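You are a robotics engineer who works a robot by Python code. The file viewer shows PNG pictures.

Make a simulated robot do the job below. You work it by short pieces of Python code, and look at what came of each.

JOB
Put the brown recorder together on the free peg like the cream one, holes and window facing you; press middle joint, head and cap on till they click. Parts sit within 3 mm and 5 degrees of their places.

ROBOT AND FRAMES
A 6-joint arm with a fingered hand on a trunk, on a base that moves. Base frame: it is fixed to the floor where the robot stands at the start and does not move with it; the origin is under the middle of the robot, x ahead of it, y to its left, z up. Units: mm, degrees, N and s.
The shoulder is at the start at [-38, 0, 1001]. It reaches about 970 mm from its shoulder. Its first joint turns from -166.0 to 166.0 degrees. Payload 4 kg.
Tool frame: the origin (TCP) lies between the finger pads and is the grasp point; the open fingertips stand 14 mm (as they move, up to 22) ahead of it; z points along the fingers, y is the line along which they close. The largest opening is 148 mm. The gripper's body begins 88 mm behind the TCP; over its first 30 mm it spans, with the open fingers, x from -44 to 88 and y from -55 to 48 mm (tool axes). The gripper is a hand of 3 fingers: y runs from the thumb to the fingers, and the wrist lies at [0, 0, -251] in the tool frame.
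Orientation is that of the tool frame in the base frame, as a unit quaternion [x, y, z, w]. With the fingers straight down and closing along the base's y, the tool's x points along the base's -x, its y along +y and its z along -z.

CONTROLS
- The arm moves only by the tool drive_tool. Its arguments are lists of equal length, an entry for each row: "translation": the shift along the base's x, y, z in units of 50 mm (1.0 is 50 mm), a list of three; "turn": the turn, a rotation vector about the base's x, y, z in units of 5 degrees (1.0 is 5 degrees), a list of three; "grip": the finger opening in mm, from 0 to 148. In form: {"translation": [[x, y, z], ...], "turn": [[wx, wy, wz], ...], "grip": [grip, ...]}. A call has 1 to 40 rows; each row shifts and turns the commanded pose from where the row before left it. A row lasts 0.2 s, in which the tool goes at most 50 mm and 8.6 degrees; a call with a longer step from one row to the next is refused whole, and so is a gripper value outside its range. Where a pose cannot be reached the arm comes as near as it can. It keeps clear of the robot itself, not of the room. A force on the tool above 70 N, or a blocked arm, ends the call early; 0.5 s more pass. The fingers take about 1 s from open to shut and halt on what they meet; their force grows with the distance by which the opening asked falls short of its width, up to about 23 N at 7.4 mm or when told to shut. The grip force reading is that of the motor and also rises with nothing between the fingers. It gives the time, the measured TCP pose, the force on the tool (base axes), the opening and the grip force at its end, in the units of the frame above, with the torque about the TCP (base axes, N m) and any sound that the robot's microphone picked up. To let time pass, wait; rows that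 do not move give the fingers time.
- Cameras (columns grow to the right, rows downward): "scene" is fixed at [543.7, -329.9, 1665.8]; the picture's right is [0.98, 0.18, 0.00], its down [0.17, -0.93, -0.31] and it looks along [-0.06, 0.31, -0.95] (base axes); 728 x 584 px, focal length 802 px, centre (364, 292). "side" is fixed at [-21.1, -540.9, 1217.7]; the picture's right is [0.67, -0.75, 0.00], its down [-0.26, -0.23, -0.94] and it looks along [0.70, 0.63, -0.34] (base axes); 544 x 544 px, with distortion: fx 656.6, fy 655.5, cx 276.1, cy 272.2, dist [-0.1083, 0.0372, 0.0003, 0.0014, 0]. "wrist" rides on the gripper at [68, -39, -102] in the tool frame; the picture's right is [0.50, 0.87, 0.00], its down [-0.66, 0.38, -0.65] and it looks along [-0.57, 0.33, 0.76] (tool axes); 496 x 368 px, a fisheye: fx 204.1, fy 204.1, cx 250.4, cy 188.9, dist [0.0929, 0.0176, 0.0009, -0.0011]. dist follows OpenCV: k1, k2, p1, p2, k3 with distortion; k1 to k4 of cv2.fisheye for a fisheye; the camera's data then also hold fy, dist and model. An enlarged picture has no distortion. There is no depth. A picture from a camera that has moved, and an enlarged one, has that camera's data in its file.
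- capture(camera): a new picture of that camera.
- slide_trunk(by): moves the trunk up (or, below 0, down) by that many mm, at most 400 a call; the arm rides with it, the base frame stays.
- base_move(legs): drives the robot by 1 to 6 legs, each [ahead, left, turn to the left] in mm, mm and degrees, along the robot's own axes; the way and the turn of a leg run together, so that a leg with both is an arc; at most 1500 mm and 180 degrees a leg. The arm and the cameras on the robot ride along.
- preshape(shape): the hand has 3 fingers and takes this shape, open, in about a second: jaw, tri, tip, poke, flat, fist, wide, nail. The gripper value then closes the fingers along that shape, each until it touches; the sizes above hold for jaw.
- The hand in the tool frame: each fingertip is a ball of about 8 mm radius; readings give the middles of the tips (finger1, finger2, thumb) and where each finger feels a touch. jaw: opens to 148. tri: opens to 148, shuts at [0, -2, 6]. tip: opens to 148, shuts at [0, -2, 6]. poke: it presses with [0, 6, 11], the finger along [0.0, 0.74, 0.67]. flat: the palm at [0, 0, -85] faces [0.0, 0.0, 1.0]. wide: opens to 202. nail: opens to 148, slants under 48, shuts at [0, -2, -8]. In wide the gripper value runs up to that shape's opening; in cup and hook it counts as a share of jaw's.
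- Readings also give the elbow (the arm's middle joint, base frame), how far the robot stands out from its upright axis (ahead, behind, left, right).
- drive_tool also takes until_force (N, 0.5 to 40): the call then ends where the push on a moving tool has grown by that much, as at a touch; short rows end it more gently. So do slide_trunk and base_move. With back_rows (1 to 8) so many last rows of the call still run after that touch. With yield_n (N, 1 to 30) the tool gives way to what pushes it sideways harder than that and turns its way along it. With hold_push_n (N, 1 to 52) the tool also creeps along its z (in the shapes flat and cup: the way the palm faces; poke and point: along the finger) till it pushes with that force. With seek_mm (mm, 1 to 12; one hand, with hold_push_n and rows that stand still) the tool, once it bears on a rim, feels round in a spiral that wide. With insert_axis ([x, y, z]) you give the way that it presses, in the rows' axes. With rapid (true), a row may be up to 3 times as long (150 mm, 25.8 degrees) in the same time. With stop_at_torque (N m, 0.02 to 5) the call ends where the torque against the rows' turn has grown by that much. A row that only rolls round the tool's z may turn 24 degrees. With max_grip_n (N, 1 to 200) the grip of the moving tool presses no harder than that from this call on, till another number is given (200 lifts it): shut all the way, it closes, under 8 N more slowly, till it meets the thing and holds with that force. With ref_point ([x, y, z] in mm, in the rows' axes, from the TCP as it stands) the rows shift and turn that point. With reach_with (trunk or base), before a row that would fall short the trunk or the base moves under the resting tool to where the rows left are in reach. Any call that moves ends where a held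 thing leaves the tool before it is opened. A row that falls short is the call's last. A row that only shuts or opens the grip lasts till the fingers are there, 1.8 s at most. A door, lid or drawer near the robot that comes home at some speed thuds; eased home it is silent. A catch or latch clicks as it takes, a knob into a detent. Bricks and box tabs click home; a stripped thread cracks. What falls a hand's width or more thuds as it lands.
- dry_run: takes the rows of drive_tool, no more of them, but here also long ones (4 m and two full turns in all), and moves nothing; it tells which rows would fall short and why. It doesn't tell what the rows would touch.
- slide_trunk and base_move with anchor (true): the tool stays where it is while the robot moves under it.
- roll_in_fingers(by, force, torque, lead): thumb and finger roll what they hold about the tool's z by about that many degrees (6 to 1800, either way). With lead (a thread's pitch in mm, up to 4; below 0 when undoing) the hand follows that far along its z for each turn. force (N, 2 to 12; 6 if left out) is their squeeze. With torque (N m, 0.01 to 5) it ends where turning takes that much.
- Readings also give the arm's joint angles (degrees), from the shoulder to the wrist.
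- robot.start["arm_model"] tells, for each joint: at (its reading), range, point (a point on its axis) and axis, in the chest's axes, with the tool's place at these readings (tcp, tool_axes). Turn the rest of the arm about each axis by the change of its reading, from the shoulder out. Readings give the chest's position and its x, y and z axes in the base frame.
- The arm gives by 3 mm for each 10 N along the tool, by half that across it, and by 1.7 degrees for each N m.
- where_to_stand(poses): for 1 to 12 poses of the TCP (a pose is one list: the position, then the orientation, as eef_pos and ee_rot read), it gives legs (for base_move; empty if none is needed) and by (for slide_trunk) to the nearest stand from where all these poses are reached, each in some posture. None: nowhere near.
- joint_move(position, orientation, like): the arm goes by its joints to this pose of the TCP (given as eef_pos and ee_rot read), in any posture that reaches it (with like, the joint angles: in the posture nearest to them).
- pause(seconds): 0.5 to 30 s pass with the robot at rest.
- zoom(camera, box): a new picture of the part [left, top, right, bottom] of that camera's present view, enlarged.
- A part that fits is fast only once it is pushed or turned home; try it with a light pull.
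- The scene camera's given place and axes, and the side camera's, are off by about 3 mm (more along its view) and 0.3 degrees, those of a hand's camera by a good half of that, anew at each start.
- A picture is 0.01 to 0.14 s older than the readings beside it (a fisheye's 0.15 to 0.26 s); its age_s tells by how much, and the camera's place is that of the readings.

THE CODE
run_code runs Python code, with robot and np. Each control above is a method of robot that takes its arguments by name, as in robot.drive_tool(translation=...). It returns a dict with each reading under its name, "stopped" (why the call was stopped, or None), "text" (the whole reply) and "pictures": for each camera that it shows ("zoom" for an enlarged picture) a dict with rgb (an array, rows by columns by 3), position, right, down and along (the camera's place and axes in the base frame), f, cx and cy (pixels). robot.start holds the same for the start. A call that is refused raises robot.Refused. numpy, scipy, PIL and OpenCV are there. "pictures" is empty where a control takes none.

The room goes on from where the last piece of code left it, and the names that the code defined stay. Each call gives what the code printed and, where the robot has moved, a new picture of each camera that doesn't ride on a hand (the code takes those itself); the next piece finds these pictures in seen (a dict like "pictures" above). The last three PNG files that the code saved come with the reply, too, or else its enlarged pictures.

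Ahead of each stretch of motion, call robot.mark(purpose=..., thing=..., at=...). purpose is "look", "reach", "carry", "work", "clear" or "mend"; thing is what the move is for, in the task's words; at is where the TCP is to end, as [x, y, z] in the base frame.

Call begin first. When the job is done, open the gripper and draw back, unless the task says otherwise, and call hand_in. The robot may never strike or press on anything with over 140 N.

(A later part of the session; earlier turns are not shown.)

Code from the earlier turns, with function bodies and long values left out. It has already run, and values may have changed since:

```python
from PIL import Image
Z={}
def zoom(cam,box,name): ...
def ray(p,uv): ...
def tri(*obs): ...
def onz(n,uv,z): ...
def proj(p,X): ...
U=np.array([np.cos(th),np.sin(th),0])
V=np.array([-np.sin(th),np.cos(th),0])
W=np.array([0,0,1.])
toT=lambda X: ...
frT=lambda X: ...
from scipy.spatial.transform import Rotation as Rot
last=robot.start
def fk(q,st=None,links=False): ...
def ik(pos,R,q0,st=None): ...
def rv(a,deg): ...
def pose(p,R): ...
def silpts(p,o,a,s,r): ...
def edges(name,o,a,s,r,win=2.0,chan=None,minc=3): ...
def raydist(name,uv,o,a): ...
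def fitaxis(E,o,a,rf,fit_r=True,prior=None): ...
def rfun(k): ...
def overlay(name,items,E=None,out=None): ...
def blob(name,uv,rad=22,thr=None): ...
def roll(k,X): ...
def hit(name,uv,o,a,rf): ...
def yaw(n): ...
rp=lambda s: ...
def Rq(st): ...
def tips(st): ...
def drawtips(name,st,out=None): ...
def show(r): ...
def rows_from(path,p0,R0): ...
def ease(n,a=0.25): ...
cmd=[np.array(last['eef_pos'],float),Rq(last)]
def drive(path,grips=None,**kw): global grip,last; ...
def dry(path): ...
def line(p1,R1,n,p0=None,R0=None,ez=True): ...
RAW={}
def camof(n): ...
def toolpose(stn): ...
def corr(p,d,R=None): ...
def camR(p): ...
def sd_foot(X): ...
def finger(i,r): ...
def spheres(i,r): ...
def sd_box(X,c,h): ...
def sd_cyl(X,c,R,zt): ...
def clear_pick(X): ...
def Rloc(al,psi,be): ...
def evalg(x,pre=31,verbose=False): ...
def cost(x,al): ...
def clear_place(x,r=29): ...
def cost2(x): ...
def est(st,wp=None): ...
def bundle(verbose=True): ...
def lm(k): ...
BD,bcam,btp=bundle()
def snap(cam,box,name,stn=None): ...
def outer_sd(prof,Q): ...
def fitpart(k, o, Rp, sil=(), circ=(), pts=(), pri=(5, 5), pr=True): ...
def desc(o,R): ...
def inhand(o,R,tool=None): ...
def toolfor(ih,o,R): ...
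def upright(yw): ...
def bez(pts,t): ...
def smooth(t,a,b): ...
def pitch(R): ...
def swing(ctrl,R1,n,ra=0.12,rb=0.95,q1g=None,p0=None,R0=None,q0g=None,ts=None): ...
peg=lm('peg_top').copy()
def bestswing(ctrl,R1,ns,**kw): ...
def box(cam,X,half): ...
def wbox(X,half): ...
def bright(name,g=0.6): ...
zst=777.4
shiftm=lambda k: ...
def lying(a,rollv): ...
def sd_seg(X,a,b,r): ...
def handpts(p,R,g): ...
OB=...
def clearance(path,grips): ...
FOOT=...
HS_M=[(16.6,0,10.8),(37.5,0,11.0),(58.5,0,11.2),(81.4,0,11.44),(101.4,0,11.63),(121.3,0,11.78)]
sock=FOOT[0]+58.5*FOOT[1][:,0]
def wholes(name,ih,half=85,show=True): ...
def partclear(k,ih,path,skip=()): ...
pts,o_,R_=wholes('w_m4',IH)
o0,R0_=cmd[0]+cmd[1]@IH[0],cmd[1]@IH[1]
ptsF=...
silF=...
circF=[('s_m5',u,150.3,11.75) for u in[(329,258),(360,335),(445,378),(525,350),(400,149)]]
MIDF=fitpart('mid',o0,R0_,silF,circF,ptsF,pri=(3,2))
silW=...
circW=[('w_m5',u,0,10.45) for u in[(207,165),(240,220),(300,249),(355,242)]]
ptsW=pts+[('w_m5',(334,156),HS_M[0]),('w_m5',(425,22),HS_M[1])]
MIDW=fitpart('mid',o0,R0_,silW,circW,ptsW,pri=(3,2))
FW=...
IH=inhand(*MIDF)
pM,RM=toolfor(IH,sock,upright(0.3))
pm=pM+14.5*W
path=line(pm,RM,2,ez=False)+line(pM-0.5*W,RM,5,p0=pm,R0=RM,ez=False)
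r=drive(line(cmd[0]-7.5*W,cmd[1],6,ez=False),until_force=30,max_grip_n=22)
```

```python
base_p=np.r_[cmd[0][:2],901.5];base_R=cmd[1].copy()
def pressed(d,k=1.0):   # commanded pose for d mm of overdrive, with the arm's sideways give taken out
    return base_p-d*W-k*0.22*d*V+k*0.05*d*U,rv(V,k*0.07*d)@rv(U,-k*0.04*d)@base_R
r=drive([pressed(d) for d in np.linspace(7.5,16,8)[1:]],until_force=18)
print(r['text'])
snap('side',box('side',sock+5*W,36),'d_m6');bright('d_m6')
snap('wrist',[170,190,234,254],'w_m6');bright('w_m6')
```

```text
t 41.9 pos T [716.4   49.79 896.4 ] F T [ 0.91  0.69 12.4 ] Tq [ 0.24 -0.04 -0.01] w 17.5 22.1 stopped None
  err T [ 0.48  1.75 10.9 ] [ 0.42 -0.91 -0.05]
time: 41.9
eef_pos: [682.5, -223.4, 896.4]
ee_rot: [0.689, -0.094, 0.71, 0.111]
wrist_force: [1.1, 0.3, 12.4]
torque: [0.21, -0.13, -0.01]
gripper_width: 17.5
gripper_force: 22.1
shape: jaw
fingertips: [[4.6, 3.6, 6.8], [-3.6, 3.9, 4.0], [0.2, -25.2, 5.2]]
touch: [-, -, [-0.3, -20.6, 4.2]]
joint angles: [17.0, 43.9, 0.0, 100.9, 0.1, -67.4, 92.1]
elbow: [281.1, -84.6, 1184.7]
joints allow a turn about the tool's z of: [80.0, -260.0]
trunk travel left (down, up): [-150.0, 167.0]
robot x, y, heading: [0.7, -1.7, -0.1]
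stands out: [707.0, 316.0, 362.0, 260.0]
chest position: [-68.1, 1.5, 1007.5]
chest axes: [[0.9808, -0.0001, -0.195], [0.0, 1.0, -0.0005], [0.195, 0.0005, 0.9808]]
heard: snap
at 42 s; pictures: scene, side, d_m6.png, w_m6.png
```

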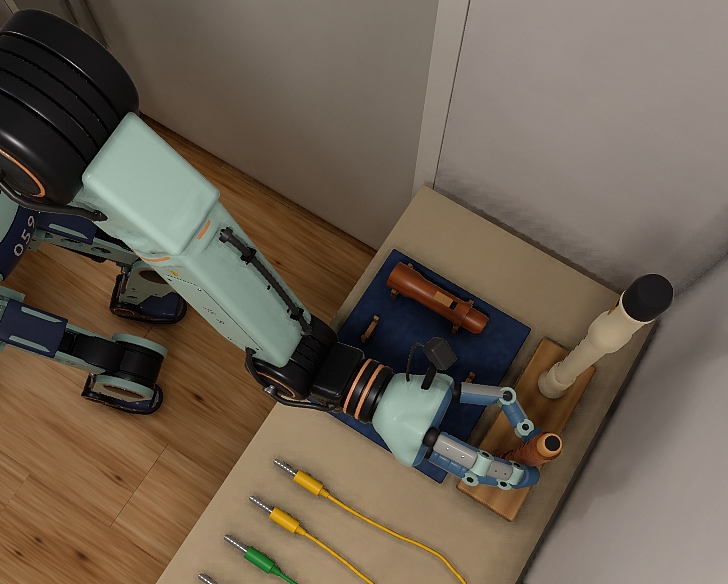

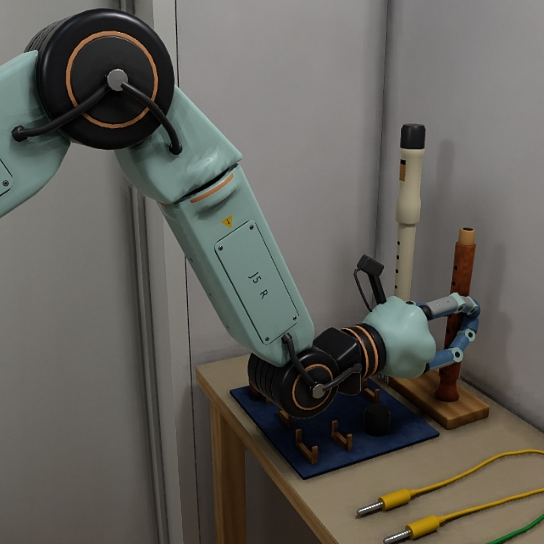

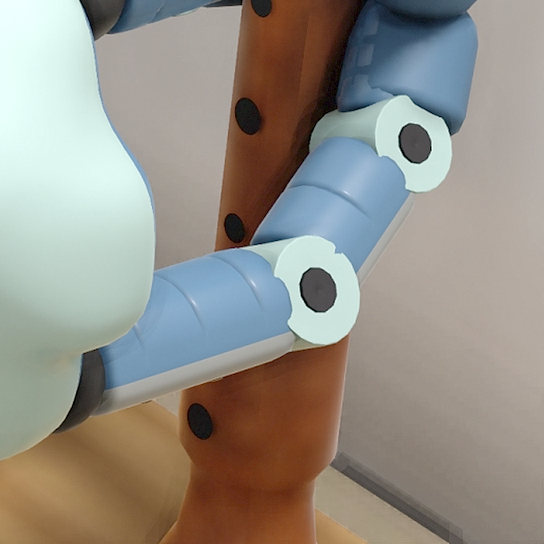

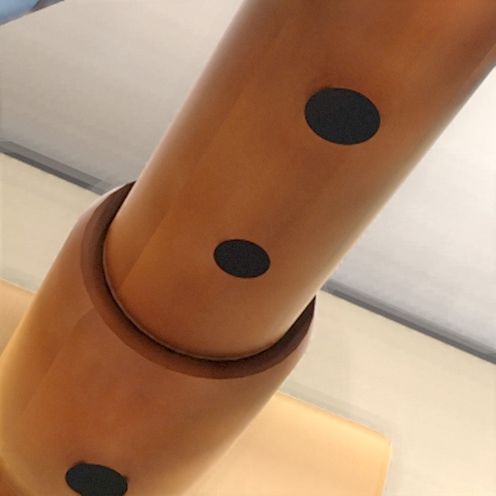

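```python
pA,RA=cmd[0].copy(),cmd[1].copy()
r=drive(line(base_p-4.8*W,base_R,3,ez=False))
snap('side',box('side',sock+75*W,85),'d_m7');bright('d_m7')
snap('scene',box('scene',sock+120*W,36),'s_m7');bright('s_m7',0.8)
snap('wrist',[160,170,250,260],'w_m7');bright('w_m7')
```

```text
t 42.9 pos T [717.11  52.56 896.4 ] F T [ 7.37  0.73 -5.5 ] Tq [-0.07 -0.1  -0.06] w 14.2 21.7 stopped None
  err T [ 1.99  1.   -0.3 ] [ 0.1   0.29 -0.2 ]
at 43 s; pictures: scene, side, d_m7.png, s_m7.png, w_m7.png
```

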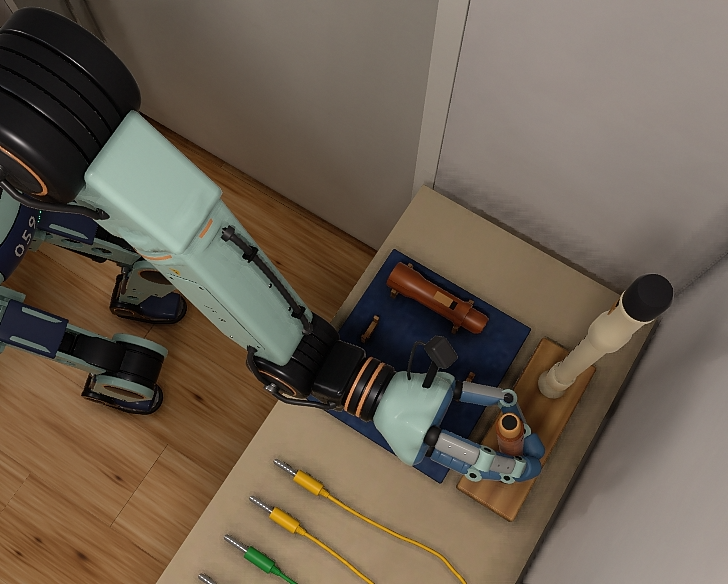

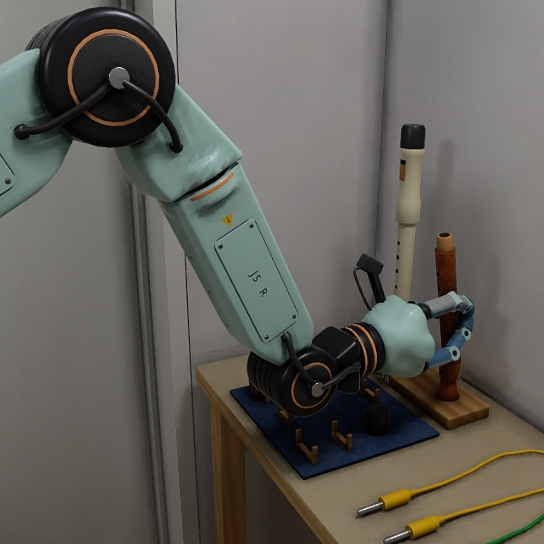

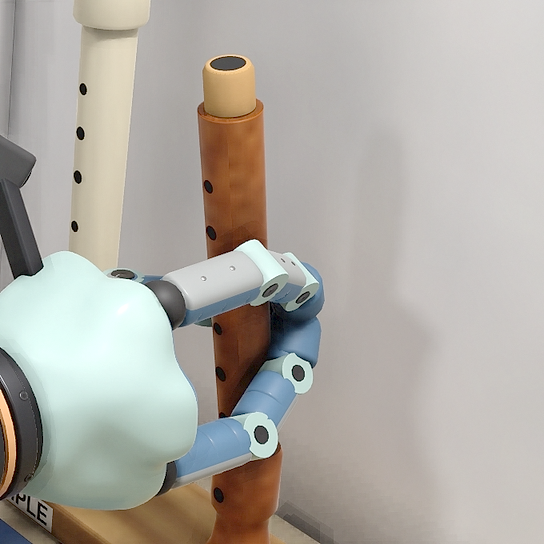

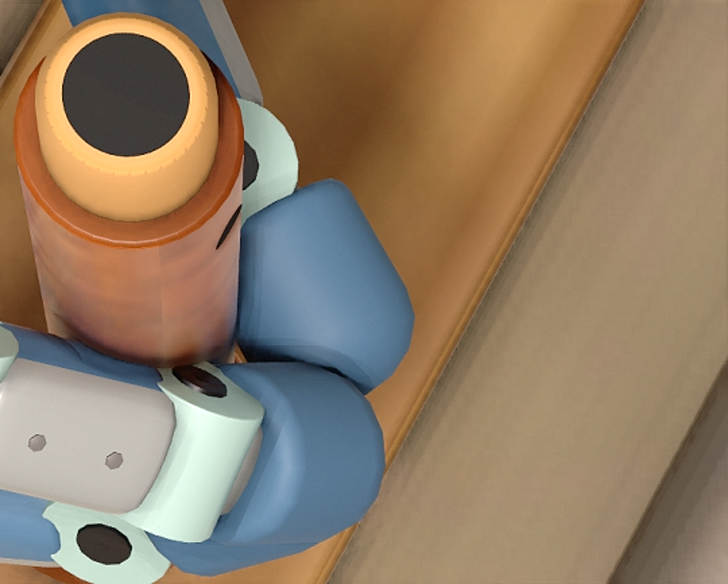

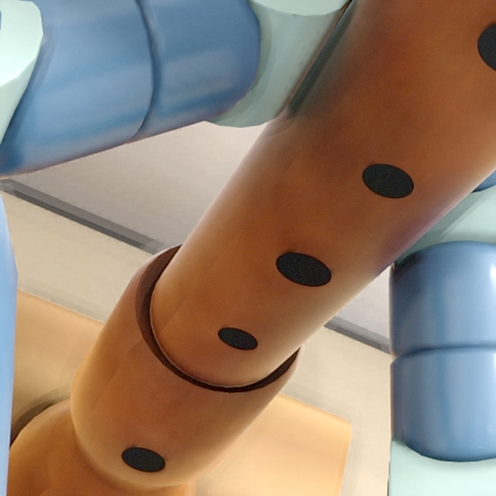

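```python
print(last['fingertips'],last.get('touch'),last['text'][-80:])
snap('side',[350,315,470,435],'d_chk');snap('side',[360,115,470,235],'d_chk2')
for a_,b_ in(('d_peg','d_chk'),('d_top','d_chk2')):
    A=RAW[a_]['rgb'];B=RAW[b_]['rgb'];Image.fromarray(np.concatenate([A,B],1)).save(b_+'.png')
snap('side',box('side',peg-15*W,36),'d_chk3');bright('d_chk3')
```

```text
[[3.8, -3.0, 3.8], [-5.6, -3.1, 2.8], [0.3, -15.1, 3.0]] [[21.4, 2.4, -15.7], [-21.5, 0.3, -9.7], [0.0, -16.8, -7.9]] axes: [[0.9804, 0.0, -0.1971], [0.0001, 1.0, 0.0003], [0.1971, -0.0003, 0.9804]]
at 43 s; pictures: d_chk.png, d_chk2.png, d_chk3.png
```

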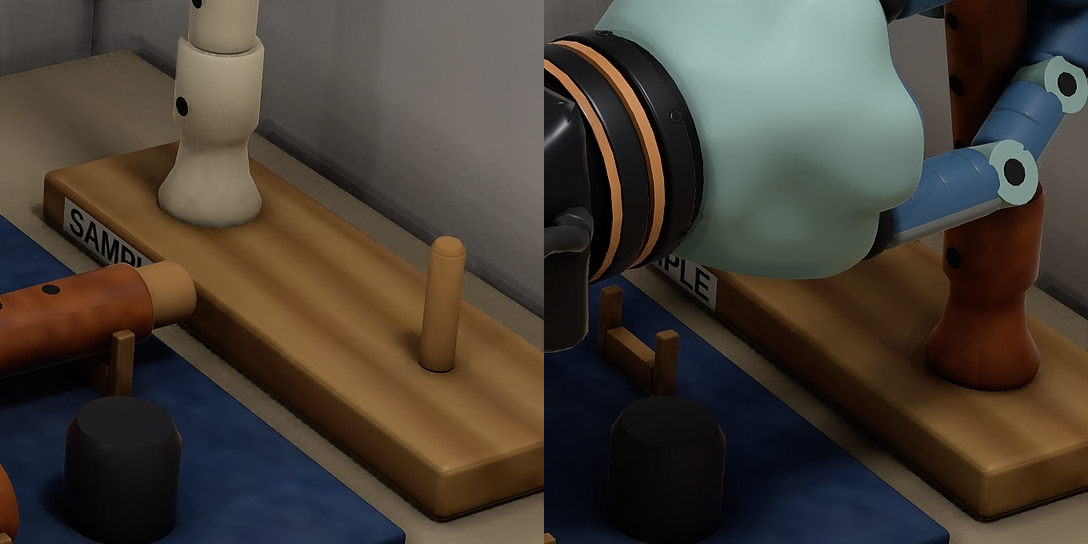

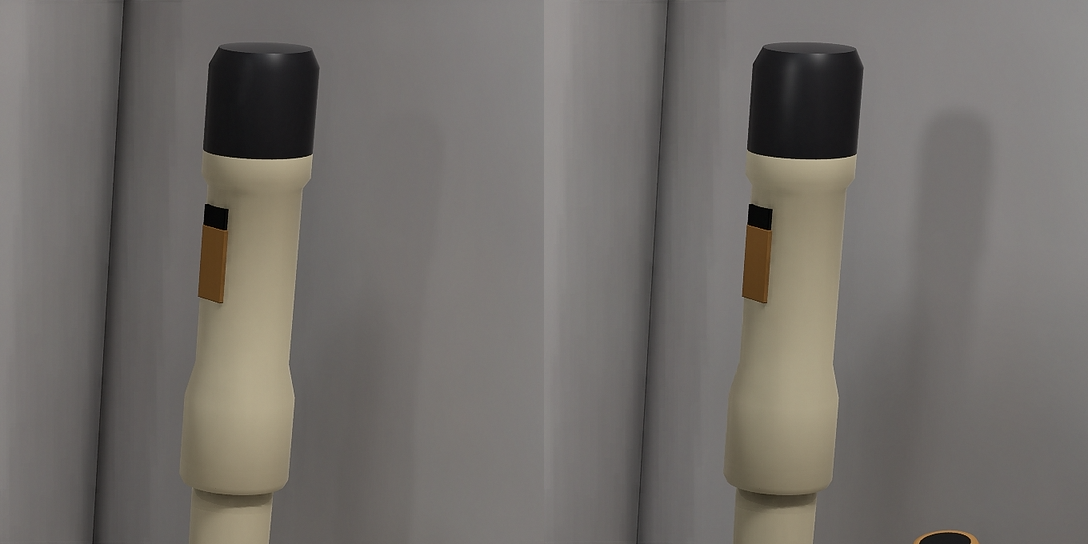

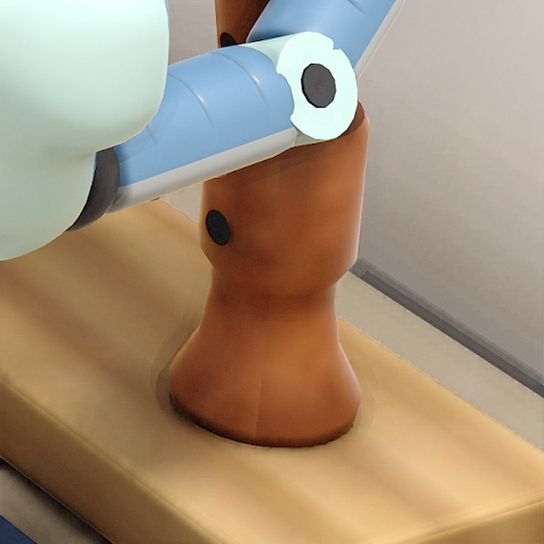

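```python
robot.mark(purpose='mend',thing='middle joint',at=[float(x) for x in cmd[0]])
r=drive([(cmd[0],cmd[1])]*6,[11,16,21,28,38,52])
print(r['text'])
snap('side',box('side',sock+55*W,100),'d_m8');bright('d_m8')
snap('scene',box('scene',sock+120*W,36),'s_m8');bright('s_m8',0.8)
snap('wrist',[160,150,270,260],'w_m8');bright('w_m8')
```

```text
t 46.1 pos T [719.05  52.05 897.5 ] F T [-0.63 -0.04  0.4 ] Tq [ 0.   -0.01  0.02] w 52.7 0.0 stopped None
  err T [3.93 0.49 0.8 ] [ 0.21  0.15 -0.12]
time: 46.1
eef_pos: [685.8, -222.3, 897.5]
ee_rot: [0.688, -0.097, 0.711, 0.109]
wrist_force: [-0.6, 0.2, 0.4]
mean force: [0.61, -0.25, 0.46]
torque: [0.0, -0.01, 0.02]
gripper_width: 52.7
gripper_force: 0.0
shape: jaw
fingertips: [[28.8, 17.1, 5.5], [-28.8, 17.1, 6.0], [-0.5, -34.4, 5.2]]
joint angles: [16.8, 43.9, 0.0, 100.7, 0.3, -67.4, 92.4]
elbow: [279.4, -82.3, 1185.7]
joints allow a turn about the tool's z of: [80.0, -260.0]
trunk travel left (down, up): [-150.0, 167.0]
robot x, y, heading: [0.7, -1.7, -0.1]
stands out: [712.0, 316.0, 361.0, 260.0]
chest position: [-67.8, 0.4, 1005.3]
chest axes: [[0.9806, 0.0, -0.196], [0.0, 1.0, 0.0], [0.196, 0.0, 0.9806]]
at 46 s; pictures: scene, side, d_m8.png, s_m8.png, w_m8.png
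```

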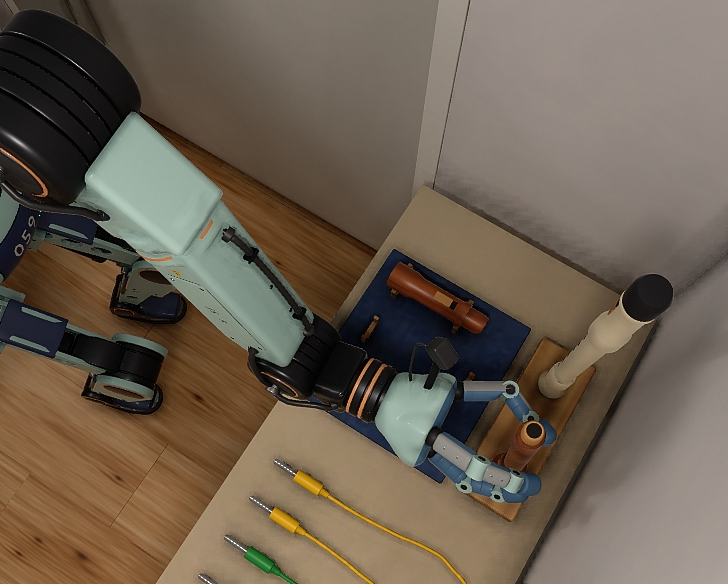

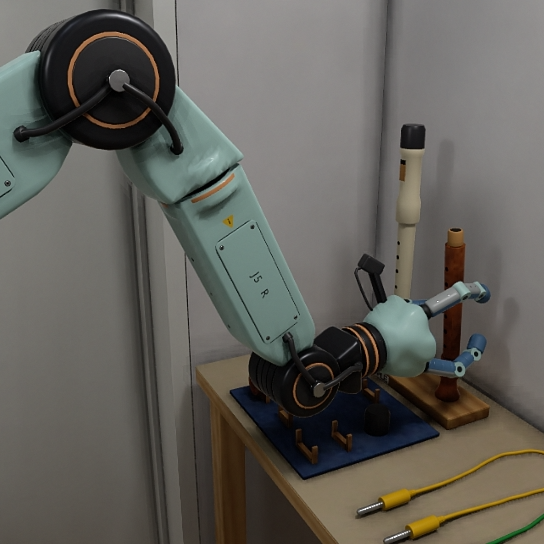

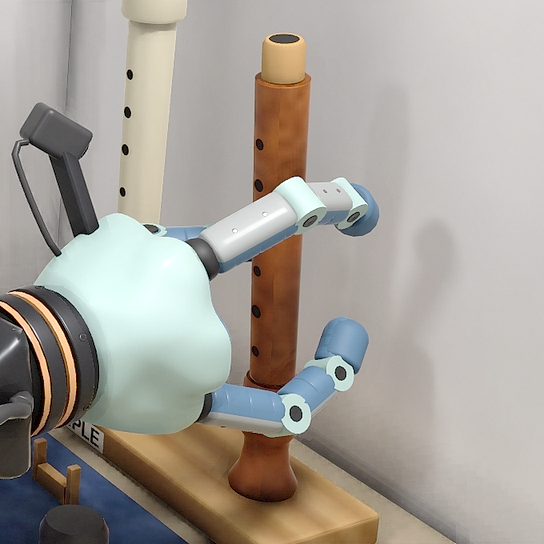

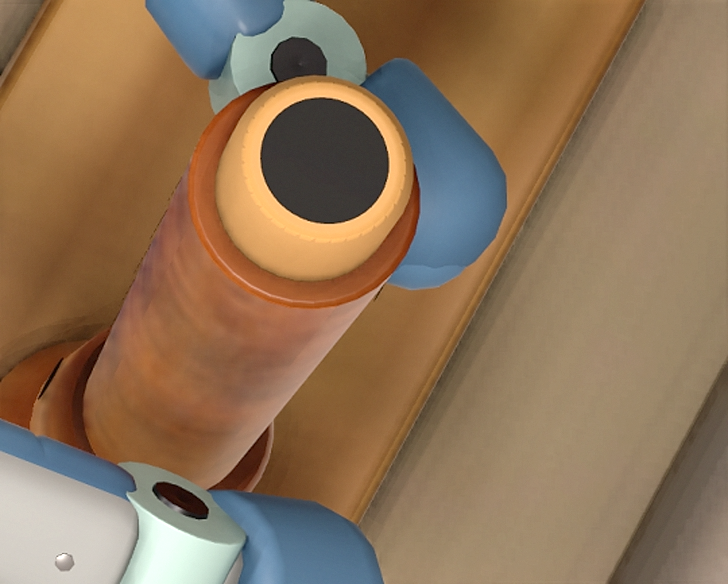

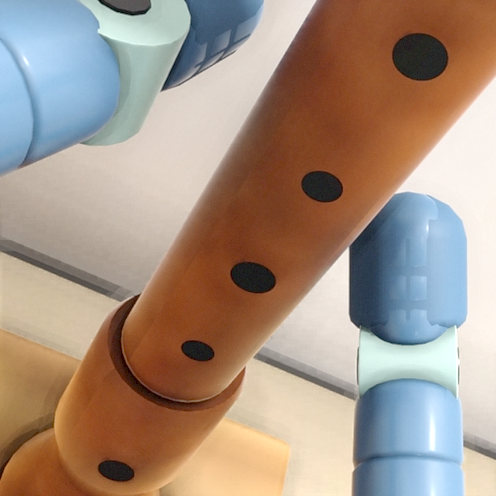

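```python
pts=[('d_m8',(259.5,144.5),HS_M[5]),('d_m8',(259,186),HS_M[4]),('d_m8',(256.5,272),HS_M[2]),('d_m8',(256,312),HS_M[1]),('d_m8',(255,351),HS_M[0]),('d_m8',(284,38.5),(168.5,0,0)),('s_m8',(324.5,160),(168.5,0,0))]
sil=[('d_m8',u) for u in[(255,85),(253,170),(251,300),(250,365),(310,85),(306,170),(300,290),(296,370)]]+[('s_m8',u) for u in[(175,195),(130,290),(90,375),(360,312),(300,385),(240,462)]]
circ=[('s_m8',u,150.3,11.75) for u in[(188,190),(220,270),(305,308),(390,275),(419,205),(215,118)]]
Rl=rv(V,-5)@upright(0)
a=fitpart('mid',sock,Rl,sil,circ,pts,pri=(5,10));desc(*a);print(toT(a[1][:,0])*57.3,'yaw',yaw(a[1][:,2]),'base-sock',toT(a[0]-sock))
ptsW=[('w_m8',u,HS_M[i]) for i,u in enumerate([(197.5,350.5),(253,277),(322,186),(420,57)])]
silW=[('w_m8',u) for u in[(128,318),(190,215),(250,115),(310,15),(250,357),(330,268),(420,168),(490,88)]]
b=fitpart('mid',*a,silW,[('w_m8',u,0,10.45) for u in[(122,345),(145,385),(190,402),(230,385)]],ptsW,pri=(5,10));desc(*b);print(toT(b[1][:,0])*57.3,'yaw',yaw(b[1][:,2]))
c=fitpart('foot',*FOOT,[('w_m8',u) for u in[(103,322),(80,365),(57,415),(232,415),(205,447),(180,478)]],[('w_m8',u,58.5,12.4) for u in[(109,340),(135,392),(190,411),(240,390),(130,299)]],[('w_m8',(116,470),(38.6,0,13.85))],pri=(3,5));desc(*c);print(toT(c[1][:,0])*57.3,'yaw',yaw(c[1][:,2]))
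print('mid in foot',(b[0]-c[0])@c[1])
snap('side',box('side',peg-5*W,42),'d_m9');bright('d_m9')
overlay('d_m9',[('foot',FOOT[0],W),('mid',a[0],a[1][:,0])])
```

```text
res [ 0.01  0.22  0.07 -0.   -0.09  0.03  0.04  0.05 -0.02 -0.1  -0.21  0.14
  0.08  0.32  0.23  0.36  0.19  0.17  0.13  0.1  -0.01  0.62 -0.39 -0.03
  0.33 -0.8   0.01 -0.4   0.2   0.01  0.04  0.76  0.03  0.08]
sd [0.14 0.11 0.12 0.07 0.09 0.77]
o [713.33  61.22 838.  ] axis [-0.09 -0.01  1.  ] hole [-1.    0.01 -0.09]
[-5.28 -0.38 57.05] yaw -0.6280104665065398 base-sock [-0.83 -0.63  1.6 ]
res [-0.04 -0.03 -0.01  0.02 -0.47 -0.15  0.13  0.14  0.03  0.17  0.08  0.09
  0.04 -0.29 -0.06  0.04 -0.    0.05  0.06  0.04]
sd [0.66 0.47 0.52 0.26 0.34 0.57]
o [712.63  62.28 838.35] axis [-0.1  -0.01  0.99] hole [-0.99  0.03 -0.1 ]
[-5.71 -0.45 57.01] yaw -1.5906874989096973
res [ 0.1   0.12  0.15  0.4   0.04  0.1   0.02  0.18  0.11  0.07  0.22 -0.01
  0.12]
sd [0.51 0.44 1.16 0.76 0.73 0.68]
o [713.51  61.6  781.18] axis [-0.03  0.02  1.  ] hole [-1.    0.04 -0.03]
[-1.89  0.91 57.26] yaw -2.120242840734916
mid in foot [57.18 -0.19 -1.01]
at 46 s; pictures: d_m9.png, ov_d_m9.png
```

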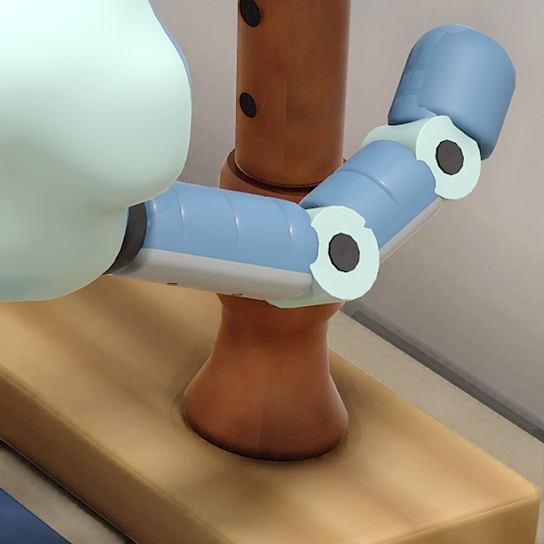

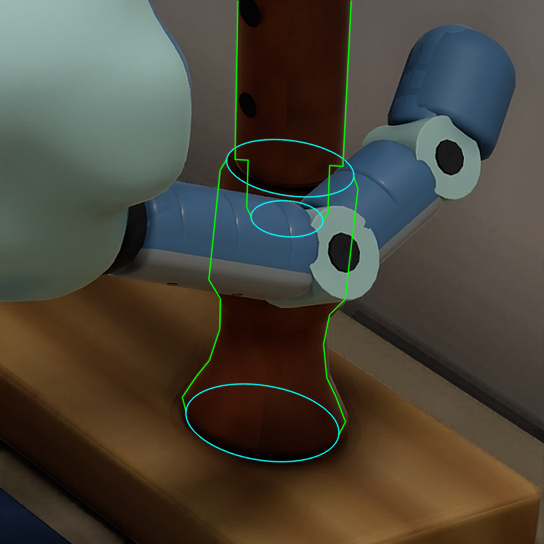

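```python
MIDL=a
Z['scene0']=corr(robot.start['pictures']['scene'],BD['scene'])
print('toes',[toT(onz('scene0',uv,30)) for uv in[(186,310),(163,400)]],'knees',[[toT(onz('scene0',uv,z)) for z in(300,500,700)] for uv in[(195,245),(167,362)]])
print('table back edge',toT(onz('scene0',(524,583),759)),toT(onz('scene0',(655,322),759)))
Rdn=np.stack([-U,V,-W],1)
Rh=np.stack([-W,V,U],1)
poses=[pose(frT([714,61.7,1150]),Rdn),pose(frT([714,61.7,1000]),Rdn),pose(frT([550,195,792]),Rdn),pose(frT([709,73,1040]),Rh),pose(frT([598,53,790]),Rdn)]
print(robot.where_to_stand(poses=poses)['text'])
for d in(180,200,220):
    st=dict(robot.start);st['chest position']=list(np.array(st['chest position'])+d*U)
    print(d)
    for ps,g in zip(poses,[[15,20,0,40,0,100,-85]]*2+[[5,20,0,100,0,55,-85],[15,0,0,120,0,-40,-85],[15,20,0,100,0,55,-85]]):
        q,e=ik(np.array(ps[:3]),Rot.from_quat(ps[3:]).as_matrix(),g,st);print('  ',q,round(e,1))
```

```text
toes [array([ 47.91, 120.84,  30.  ]), array([123.29, -60.73,  30.  ])] knees [[array([ 83.41, 193.67, 300.  ]), array([163.05, 150.83, 500.  ]), array([242.69, 107.98, 700.  ])], [array([172.12,  -9.83, 300.  ]), array([238.81, -22.97, 500.  ]), array([305.51, -36.12, 700.  ])]]
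table back edge [792.1  -28.95 759.  ] [782.34 309.18 759.  ]
legs: [[225.0, -225.0, 0.0]]
by: 100.0
180
   [ 17.09  23.96   0.    42.4    3.39 102.81 -83.93] 0.0
   [ 16.13  20.89   0.    72.62   3.22  75.65 -84.54] 0.0
   [ -5.45  19.73   0.   113.81  -1.85  35.23 -61.04] 0.0
   [  6.79   7.53   0.   138.51  16.71 -67.77 -95.1 ] 0.0
   [ 14.13  20.45   0.   113.43   4.76  35.25 -85.66] 0.0
200
   [ 16.87  18.87   0.    51.02   3.3   99.27 -83.93] 0.0
   [ 15.88  17.54   0.    78.1    3.21  73.5  -84.4 ] 0.0
   [ -6.71  17.96   0.   117.37  -2.38  33.48 -59.34] 0.0
   [  5.74   5.75   0.   141.89  17.61 -69.47 -95.18] 0.0
   [ 13.74  18.43   0.   117.42   4.87  33.27 -85.46] 0.0
220
   [ 16.62  14.53   0.    58.02   3.24  96.61 -83.84] 0.0
   [ 15.61  14.35   0.    83.17   3.19  71.61 -84.23] 0.0
   [ -8.06  16.24   0.   120.8   -2.99  31.81 -57.45] 0.0
   [  4.56   3.99   0.   145.2   18.66 -71.13 -95.29] 0.0
   [ 13.32  16.45   0.   121.3    4.98  31.35 -85.23] 0.0
at 46 s; pictures: scene, side
```

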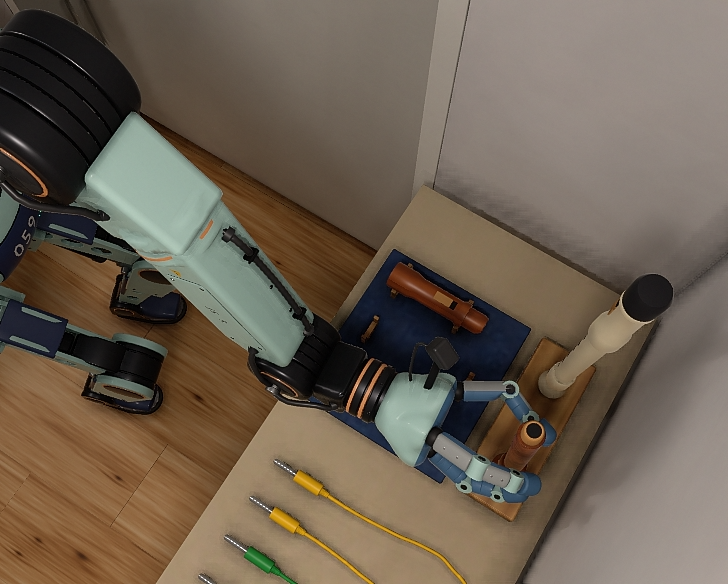

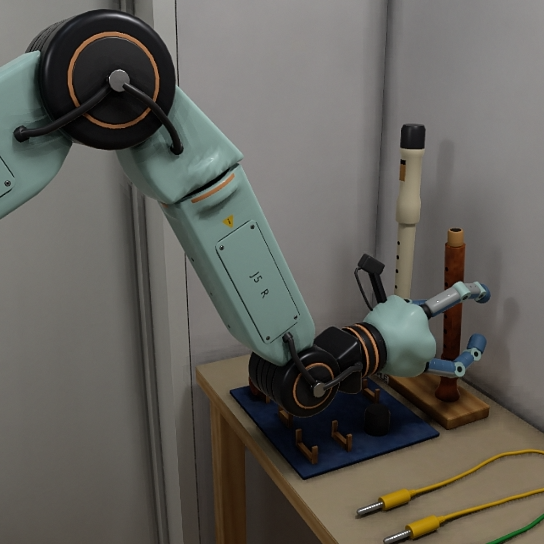

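```python
X,e=tri(('scene0',(162,277)),('w_h3',(272,50)));print('knee',X,toT(X),e)
D=170
pb=cmd[0]+3.5*U-58*cmd[1][:,2]+8*W
pup=frT([714-D-15,61.5,1048])
def swing2(ctrl,R1,n,q1g,**kw): return swing(ctrl,R1,n,q1g=q1g,**kw)
path0=[(cmd[0]+(pb-cmd[0])*t,cmd[1]) for t in(0.1,0.33,0.65,1)]
best=None
for n in range(26,31):
    tt=np.arange(1,n+1)/n;v=np.minimum(1,(1-tt+0.5/n)/0.2+0.1);ts=np.cumsum(v)/v.sum()
    p_,q_=swing([pb-70*U+15*W,pup-20*W+15*U,pup],Rdn,n,q1g=[15,15,0,70,3,80,-85],p0=pb,R0=cmd[1],ra=0.02,rb=1.0,ts=ts)
    j=q_[:,5];m=np.abs(np.r_[j,(j[1:]+j[:-1])/2]).min();tr,tu=rows_from(p_,pb,cmd[1]);mx=np.linalg.norm(tu,axis=1).max()*5
    print(n,round(m,1),round(mx,1))
    if mx<8.55 and (best is None or m>best[0]):best=(m,p_,q_)
OB['built']=lambda X:np.minimum(sd_cyl(X,peg[:2],13.5,zst+58.5),sd_seg(X,MIDL[0],MIDL[0]+160*MIDL[1][:,0],11.7))
if best:
    path1=best[1];print(best[2][::4]);clearance(path0+path1,[52]*40);dry(path0+path1)
    sh=-D*U
    test=[(frT([550,195,792])+sh,Rdn),(frT([560,150,900])+sh,Rdn),(frT([640,90,1030])+sh,rv(V,-45)@Rdn),(frT([709,73,1075])+sh,Rh),(frT([709,73,1020])+sh,Rh),(frT([660,73,1030])+sh,Rh)]
    dry(path0+path1+test)
```

```text
knee [132.73  52.8  381.13] [103.11  98.86 381.13] [0.06, 0.06]
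26 1.7 10.0
27 2.0 9.7
28 1.7 9.3
29 1.3 9.0
30 1.0 8.7
at 46 s; pictures: none, as the robot has not moved
```

```python
best=None
for n in range(31,36):
    tt=np.arange(1,n+1)/n;v=np.minimum(1,(1-tt+0.5/n)/0.2+0.1);ts=np.cumsum(v)/v.sum()
    p_,q_=swing([pb-70*U+15*W,pup-20*W+15*U,pup],Rdn,n,q1g=[15,15,0,70,3,80,-85],p0=pb,R0=cmd[1],ra=0.02,rb=1.0,ts=ts)
    j=q_[:,5];m=np.abs(np.r_[j,(j[1:]+j[:-1])/2]).min();tr,tu=rows_from(p_,pb,cmd[1]);mx=np.linalg.norm(tu,axis=1).max()*5
    print(n,round(m,1),round(mx,1))
    if mx<8.55 and (best is None or m>best[0]+.2):best=(m,p_,q_)
path1=best[1];print(best[2][::4]);clearance(path0+path1,[52]*40);dry(path0+path1)
sh=-D*U
test=[(frT([550,195,792])+sh,Rdn),(frT([560,150,900])+sh,Rdn),(frT([640,90,1030])+sh,rv(V,-45)@Rdn),(frT([709,73,1075])+sh,Rh),(frT([709,73,1020])+sh,Rh),(frT([660,73,1030])+sh,Rh)]
dry(path0+path1[3::4]+[path1[-1]]+test)
```

```text
31 0.6 8.4
32 0.2 8.2
33 0.1 7.9
34 0.4 7.7
35 0.7 7.5
[[ 16.96  38.2    0.   114.62   0.03 -75.65  92.18]
 [ 16.6   28.88   0.   121.47   0.34 -64.25  74.97]
 [ 16.19  16.13   0.   123.1    0.88 -37.57  45.07]
 [ 15.96   7.71   0.   117.51   1.42  -7.98  15.18]
 [ 15.97   5.46   0.   106.26   1.95  21.1  -14.72]
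 [ 16.16   8.86   0.    91.13   2.49  48.41 -44.61]
 [ 16.41  16.51   0.    73.47   3.02  73.71 -73.94]
 [ 16.46  19.54   0.    66.74   3.2   82.78 -84.24]]
{'cap': (49.6, 0), 'head': (113.6, 0), 'cream': (55.5, 0), 'built': (3.4, 1), 'mat': (62.6, 0), 'wall': (72.3, 0)}
max step 19.177049129685475 8.424230646897074
every row is in reach
fingertips at the last pose, as now bent (base frame): [[494.0, -114.0, 1044.0], [547.0, -136.0, 1044.0], [501.0, -173.0, 1045.0]]
max step 324.8988304072515 45.00000000000001
would fall short: row 8, 9, 10, 11, 12, 13, 14, 15, 16 (row 8: the arm can't take that pose from this posture; short by 17.0 mm and 17.0 degrees; another posture of the arm reaches the last pose; with reach_with the robot looks for a place from which the rows are in reach)
fingertips at the last pose, as now bent (base frame): [[494.0, -102.0, 1003.0], [494.0, -102.0, 1061.0], [474.0, -149.0, 1032.0]]
at 46 s; pictures: scene, side
```

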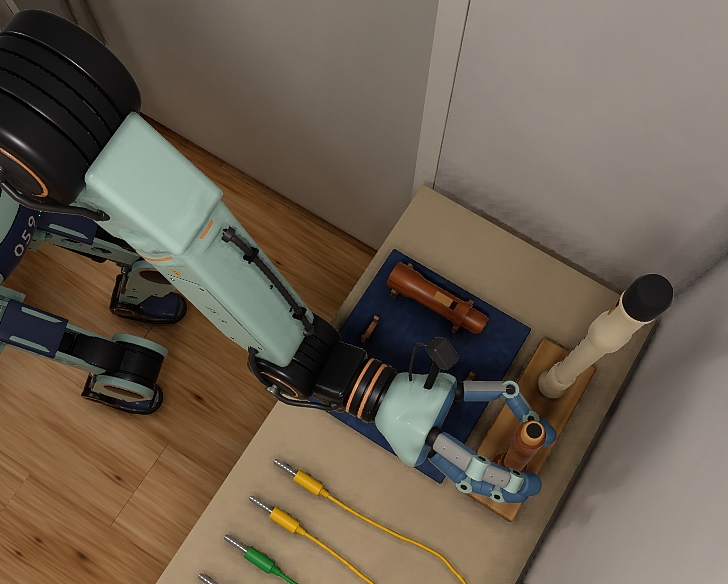

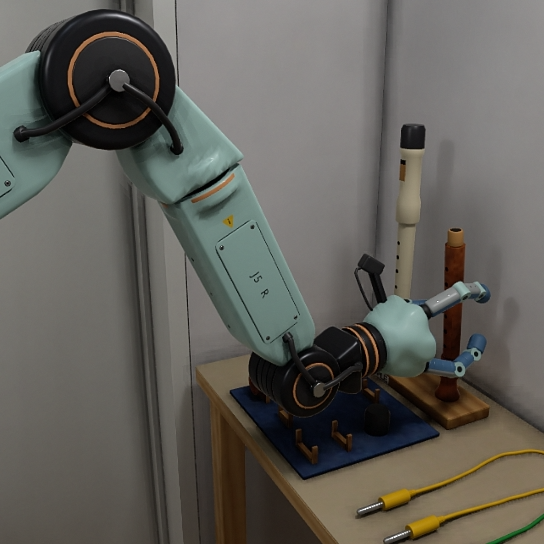

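```python
Rh0=np.stack([W,-V,U],1)
t1=[(pb,cmd[1]),(frT([709,73,1020])+sh,rv(U,0)@Rh0),(frT([709,73,1020])+sh,rv(U,-90)@Rh0),(frT([709,73,1020])+sh,Rh),(frT([709,73,1075])+sh,Rh),(frT([655,73,1035])+sh,Rh)]
dry(t1)
t2=path0+path1+[(frT([550,195,792])+sh,Rdn),(frT([598,53,790])+sh,Rdn),(frT([714,61,1150])+sh,Rdn)]
dry(t2)
```

```text
max step 171.423396622778 90.0
every row is in reach
fingertips at the last pose, as now bent (base frame): [[489.0, -100.0, 1008.0], [489.0, -100.0, 1066.0], [469.0, -147.0, 1037.0]]
max step 378.31204051682 8.424230646897074
every row is in reach
fingertips at the last pose, as now bent (base frame): [[507.0, -120.0, 1146.0], [561.0, -142.0, 1146.0], [515.0, -179.0, 1147.0]]
at 46 s; pictures: scene, side
```

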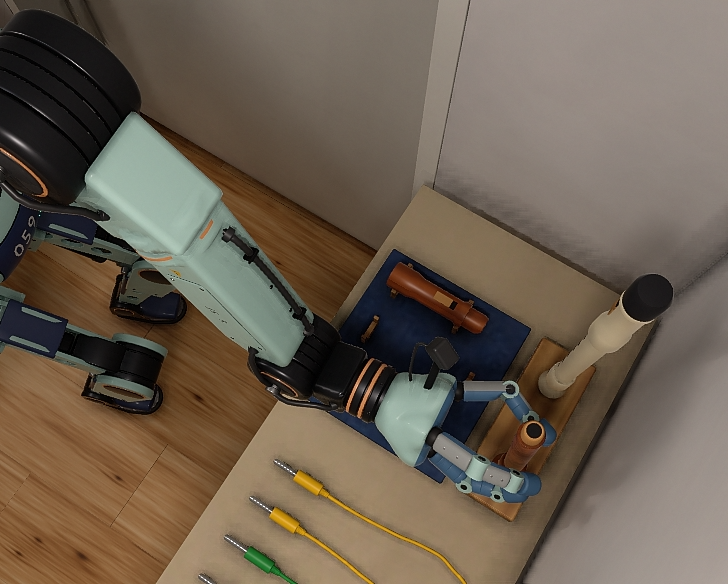

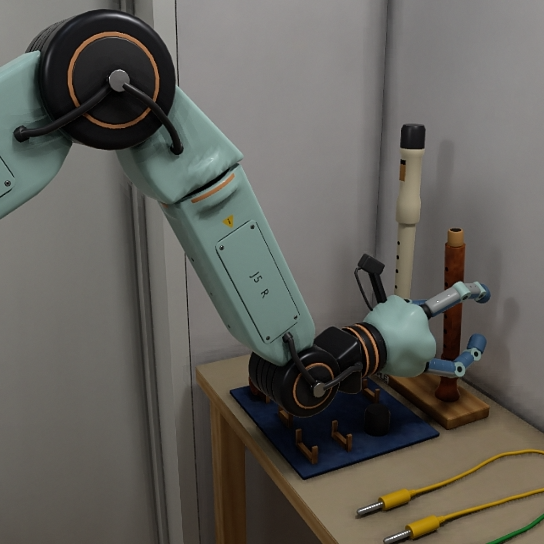

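```python
robot.mark(purpose='mend',thing='middle joint',at=[float(x) for x in frT([699,61,1002])])
pp=path0+path1
r=drive(pp,[52]*12+[38]*(len(pp)-12))
print(r['joint angles'])
snap('side',box('side',sock+55*W,100),'d_n0');bright('d_n0')
if r['stopped'] is None and np.linalg.norm(np.array(r['eef_pos'])-pup)<8:
    before=last
    r=robot.base_move(legs=[[D*U[0],D*U[1],0]]);last=r;print(r['text']);show(r)
```

```text
t 53.2 pos T [ 529.86   63.19 1050.7 ] F T [ 0.11 -0.28  0.1 ] Tq [ 0.04  0.03 -0.01] w 36.8 0.1 stopped None
  err T [0.86 1.69 2.7 ] [-0.05 -0.36 -0.05]
[16.2, 19.3, 0.0, 66.7, 3.1, 82.8, -84.1]
time: 55.0
eef_pos: [668.3, -202.9, 1050.2]
ee_rot: [0.191, 0.982, 0.002, -0.001]
wrist_force: [-0.1, 0.0, 0.0]
torque: [0.01, 0.05, 0.02]
gripper_width: 36.8
gripper_force: 0.1
shape: jaw
fingertips: [[23.1, 13.9, 6.3], [-23.1, 13.9, 5.9], [-0.3, -26.6, 6.5]]
joint angles: [16.3, 19.4, 0.0, 66.5, 3.4, 83.2, -84.3]
elbow: [333.3, -108.7, 1305.1]
trunk travel left (down, up): [-150.0, 167.0]
robot x, y, heading: [154.5, -65.3, -0.0]
stands out: [581.0, 316.0, 361.0, 260.0]
chest position: [88.0, -64.4, 1006.4]
chest axes: [[0.9805, 0.0015, -0.1963], [-0.0015, 1.0, 0.0], [0.1963, 0.0003, 0.9805]]
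t 55.0 pos T [ 695.53   63.44 1050.2 ] F T [-0.09 -0.04  0.  ] Tq [-0.01  0.05  0.02] w 36.8 0.1 stopped None
at 55 s; pictures: scene, side, d_n0.png
```

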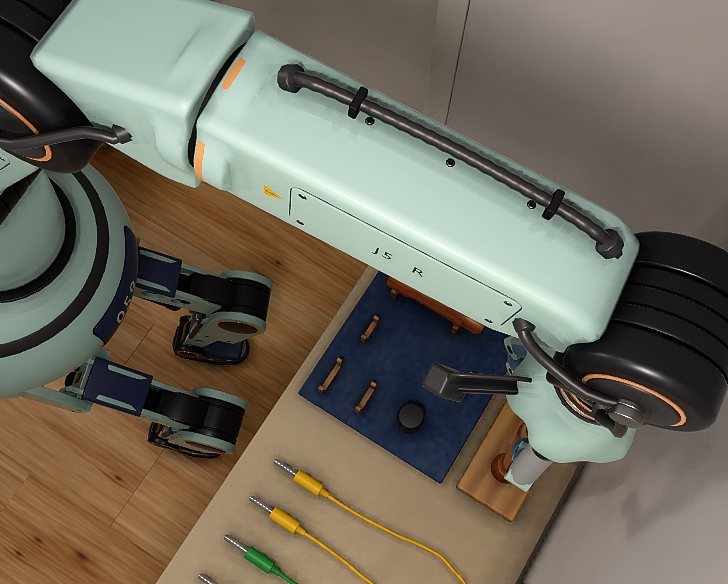

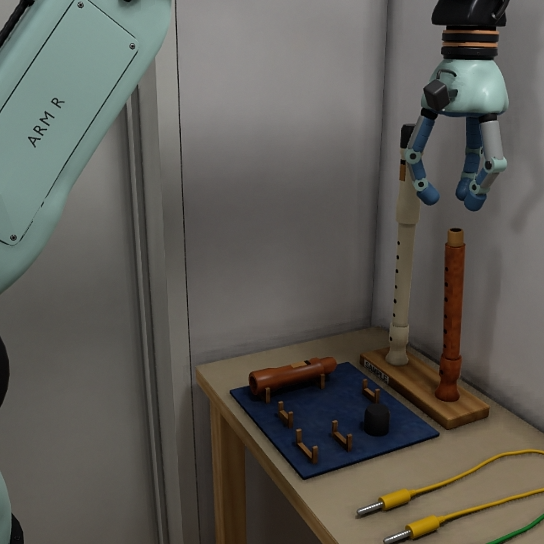

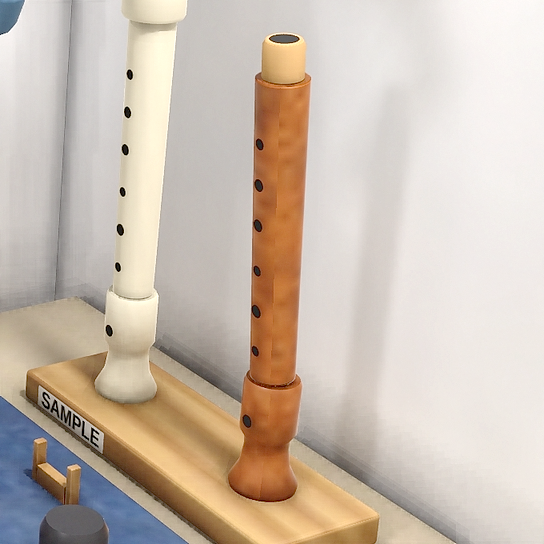

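```python
top=MIDL[0]+168.5*MIDL[1][:,0];print(toT(top))
p_,R_=est(last);cmd[0],cmd[1]=p_,R_
snap('wrist',[150,50,350,215],'w_n1');bright('w_n1')
snap('side',box('side',top+50*W,62),'d_n1');bright('d_n1')
rr=robot.capture(camera='wrist');Image.fromarray(rr['pictures']['wrist']['rgb']).resize((992,736)).save('w_full.png')
cmd[0],cmd[1]=Z['w_n1']['tool'];print(toT(cmd[0]))
print(proj(Z['w_n1'],top),proj(Z['d_n1'],top))
```

```text
[ 697.79   60.11 1005.78]
[ 696.41   63.41 1050.42]
[[238.25 290.63]] [[252.3  455.56]]
at 55 s; pictures: w_n1.png, d_n1.png, w_full.png
```

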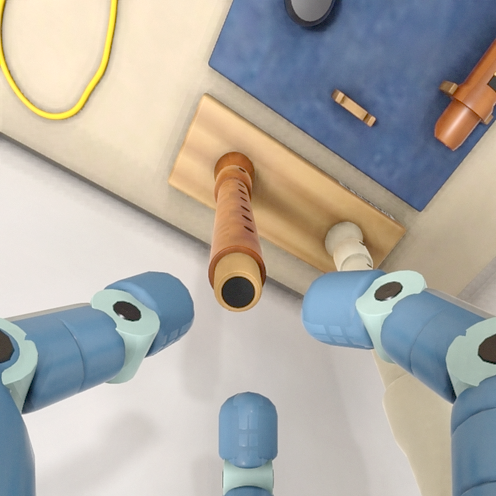

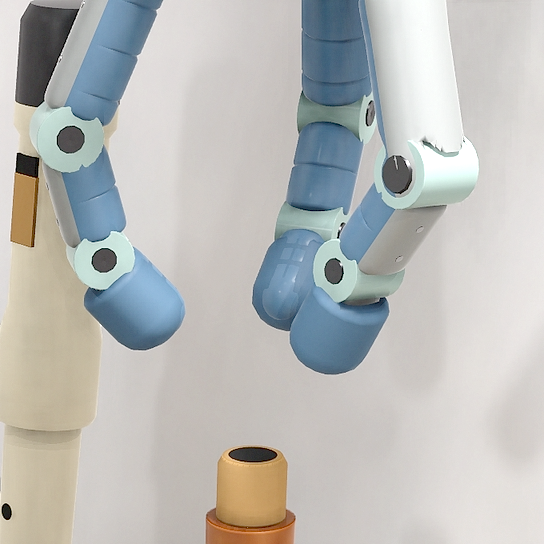

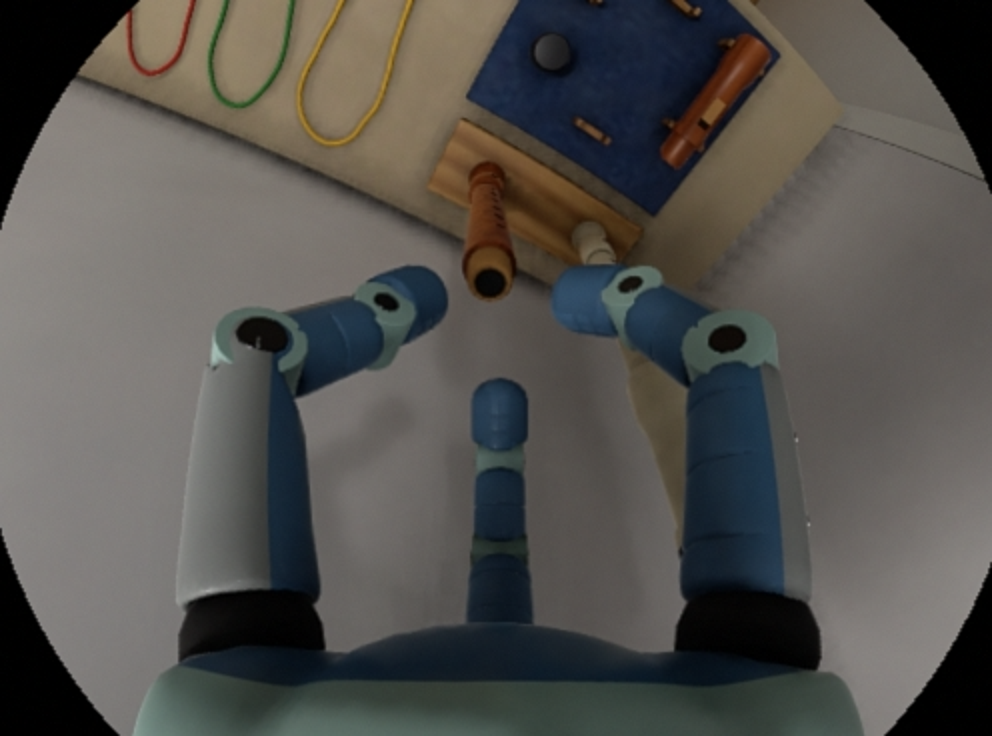

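```python
for a_,b_ in[((127,311),(334,271)),((388,291),(104,260)),((238.5,292.5),(253,455))]:
    X,e=tri(('w_n1',a_),('d_n1',b_));print(toT(X),e,'tool',(X-cmd[0])@cmd[1])
topX=X
print(proj(Z['w_n1'],lm('stand_fr')),proj(Z['w_n1'],lm('mat_br')))
```

```text
[ 687.87   26.47 1064.83] [0.03, 0.03] tool [  8.61 -36.87 -14.56]
[ 655.1    76.92 1060.55] [0.11, 0.11] tool [ 41.3   13.61 -10.07]
[ 698.45   60.59 1005.7 ] [0.0, 0.0] tool [-2.05 -3.   44.71]
[[204.42  95.17]] [[208.67  64.07]]
at 55 s; pictures: none, as the robot has not moved
```

```python
top=(top+topX)/2;ax=top-MIDL[0];ax/=np.linalg.norm(ax)
def align(a,b):
    v=np.cross(a,b);return Rot.from_rotvec(v/np.linalg.norm(v)*np.arcsin(np.linalg.norm(v))).as_matrix()
Rt_=align(W,ax)@Rdn
pt_=top-9.0*ax-Rt_@np.array([0,-1.0,6.0]);print(toT(pt_))
pmid=pt_+22*ax
path=[(cmd[0]+(pmid-cmd[0])*t,Rot.from_rotvec(Rot.from_matrix(Rt_@cmd[1].T).as_rotvec()*t).as_matrix()@cmd[1]) for t in(0.2,0.6,1)]+[(pmid+(pt_-pmid)*t,Rt_) for t in(0.42,0.73,0.92,1)]
r=drive(path)
if r['stopped'] is None:
    r=drive([(cmd[0],cmd[1])],[0],max_grip_n=7.5);print(r['fingertips'],r.get('touch'))
snap('side',box('side',top+5*W,40),'d_n2');bright('d_n2')
snap('wrist',[190,110,310,230],'w_n2');bright('w_n2')
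```

```text
[ 698.39   61.37 1002.76]
t 56.7 pos T [ 699.03   62.81 1002.7 ] F T [-0.35  0.07 -0.6 ] Tq [ 0.01 -0.01  0.01] w 36.8 0.2 stopped None
  err T [ 0.64  1.44 -0.06] [-0.16  0.3  -0.08]
t 58.2 pos T [ 699.07   62.71 1002.5 ] F T [-0.13  0.06  0.5 ] Tq [-0.03  0.01  0.01] w 14.4 5.1 stopped None
  err T [ 0.68  1.35 -0.26] [-0.16  0.3  -0.08]
[[13.7, 7.2, 5.9], [-11.6, 6.6, 6.4], [0.2, -15.1, 5.8]] [[9.5, 4.7, 6.7], [-7.2, 3.7, 6.2], [0.8, -9.1, 6.3]]
at 58 s; pictures: scene, side, d_n2.png, w_n2.png
```

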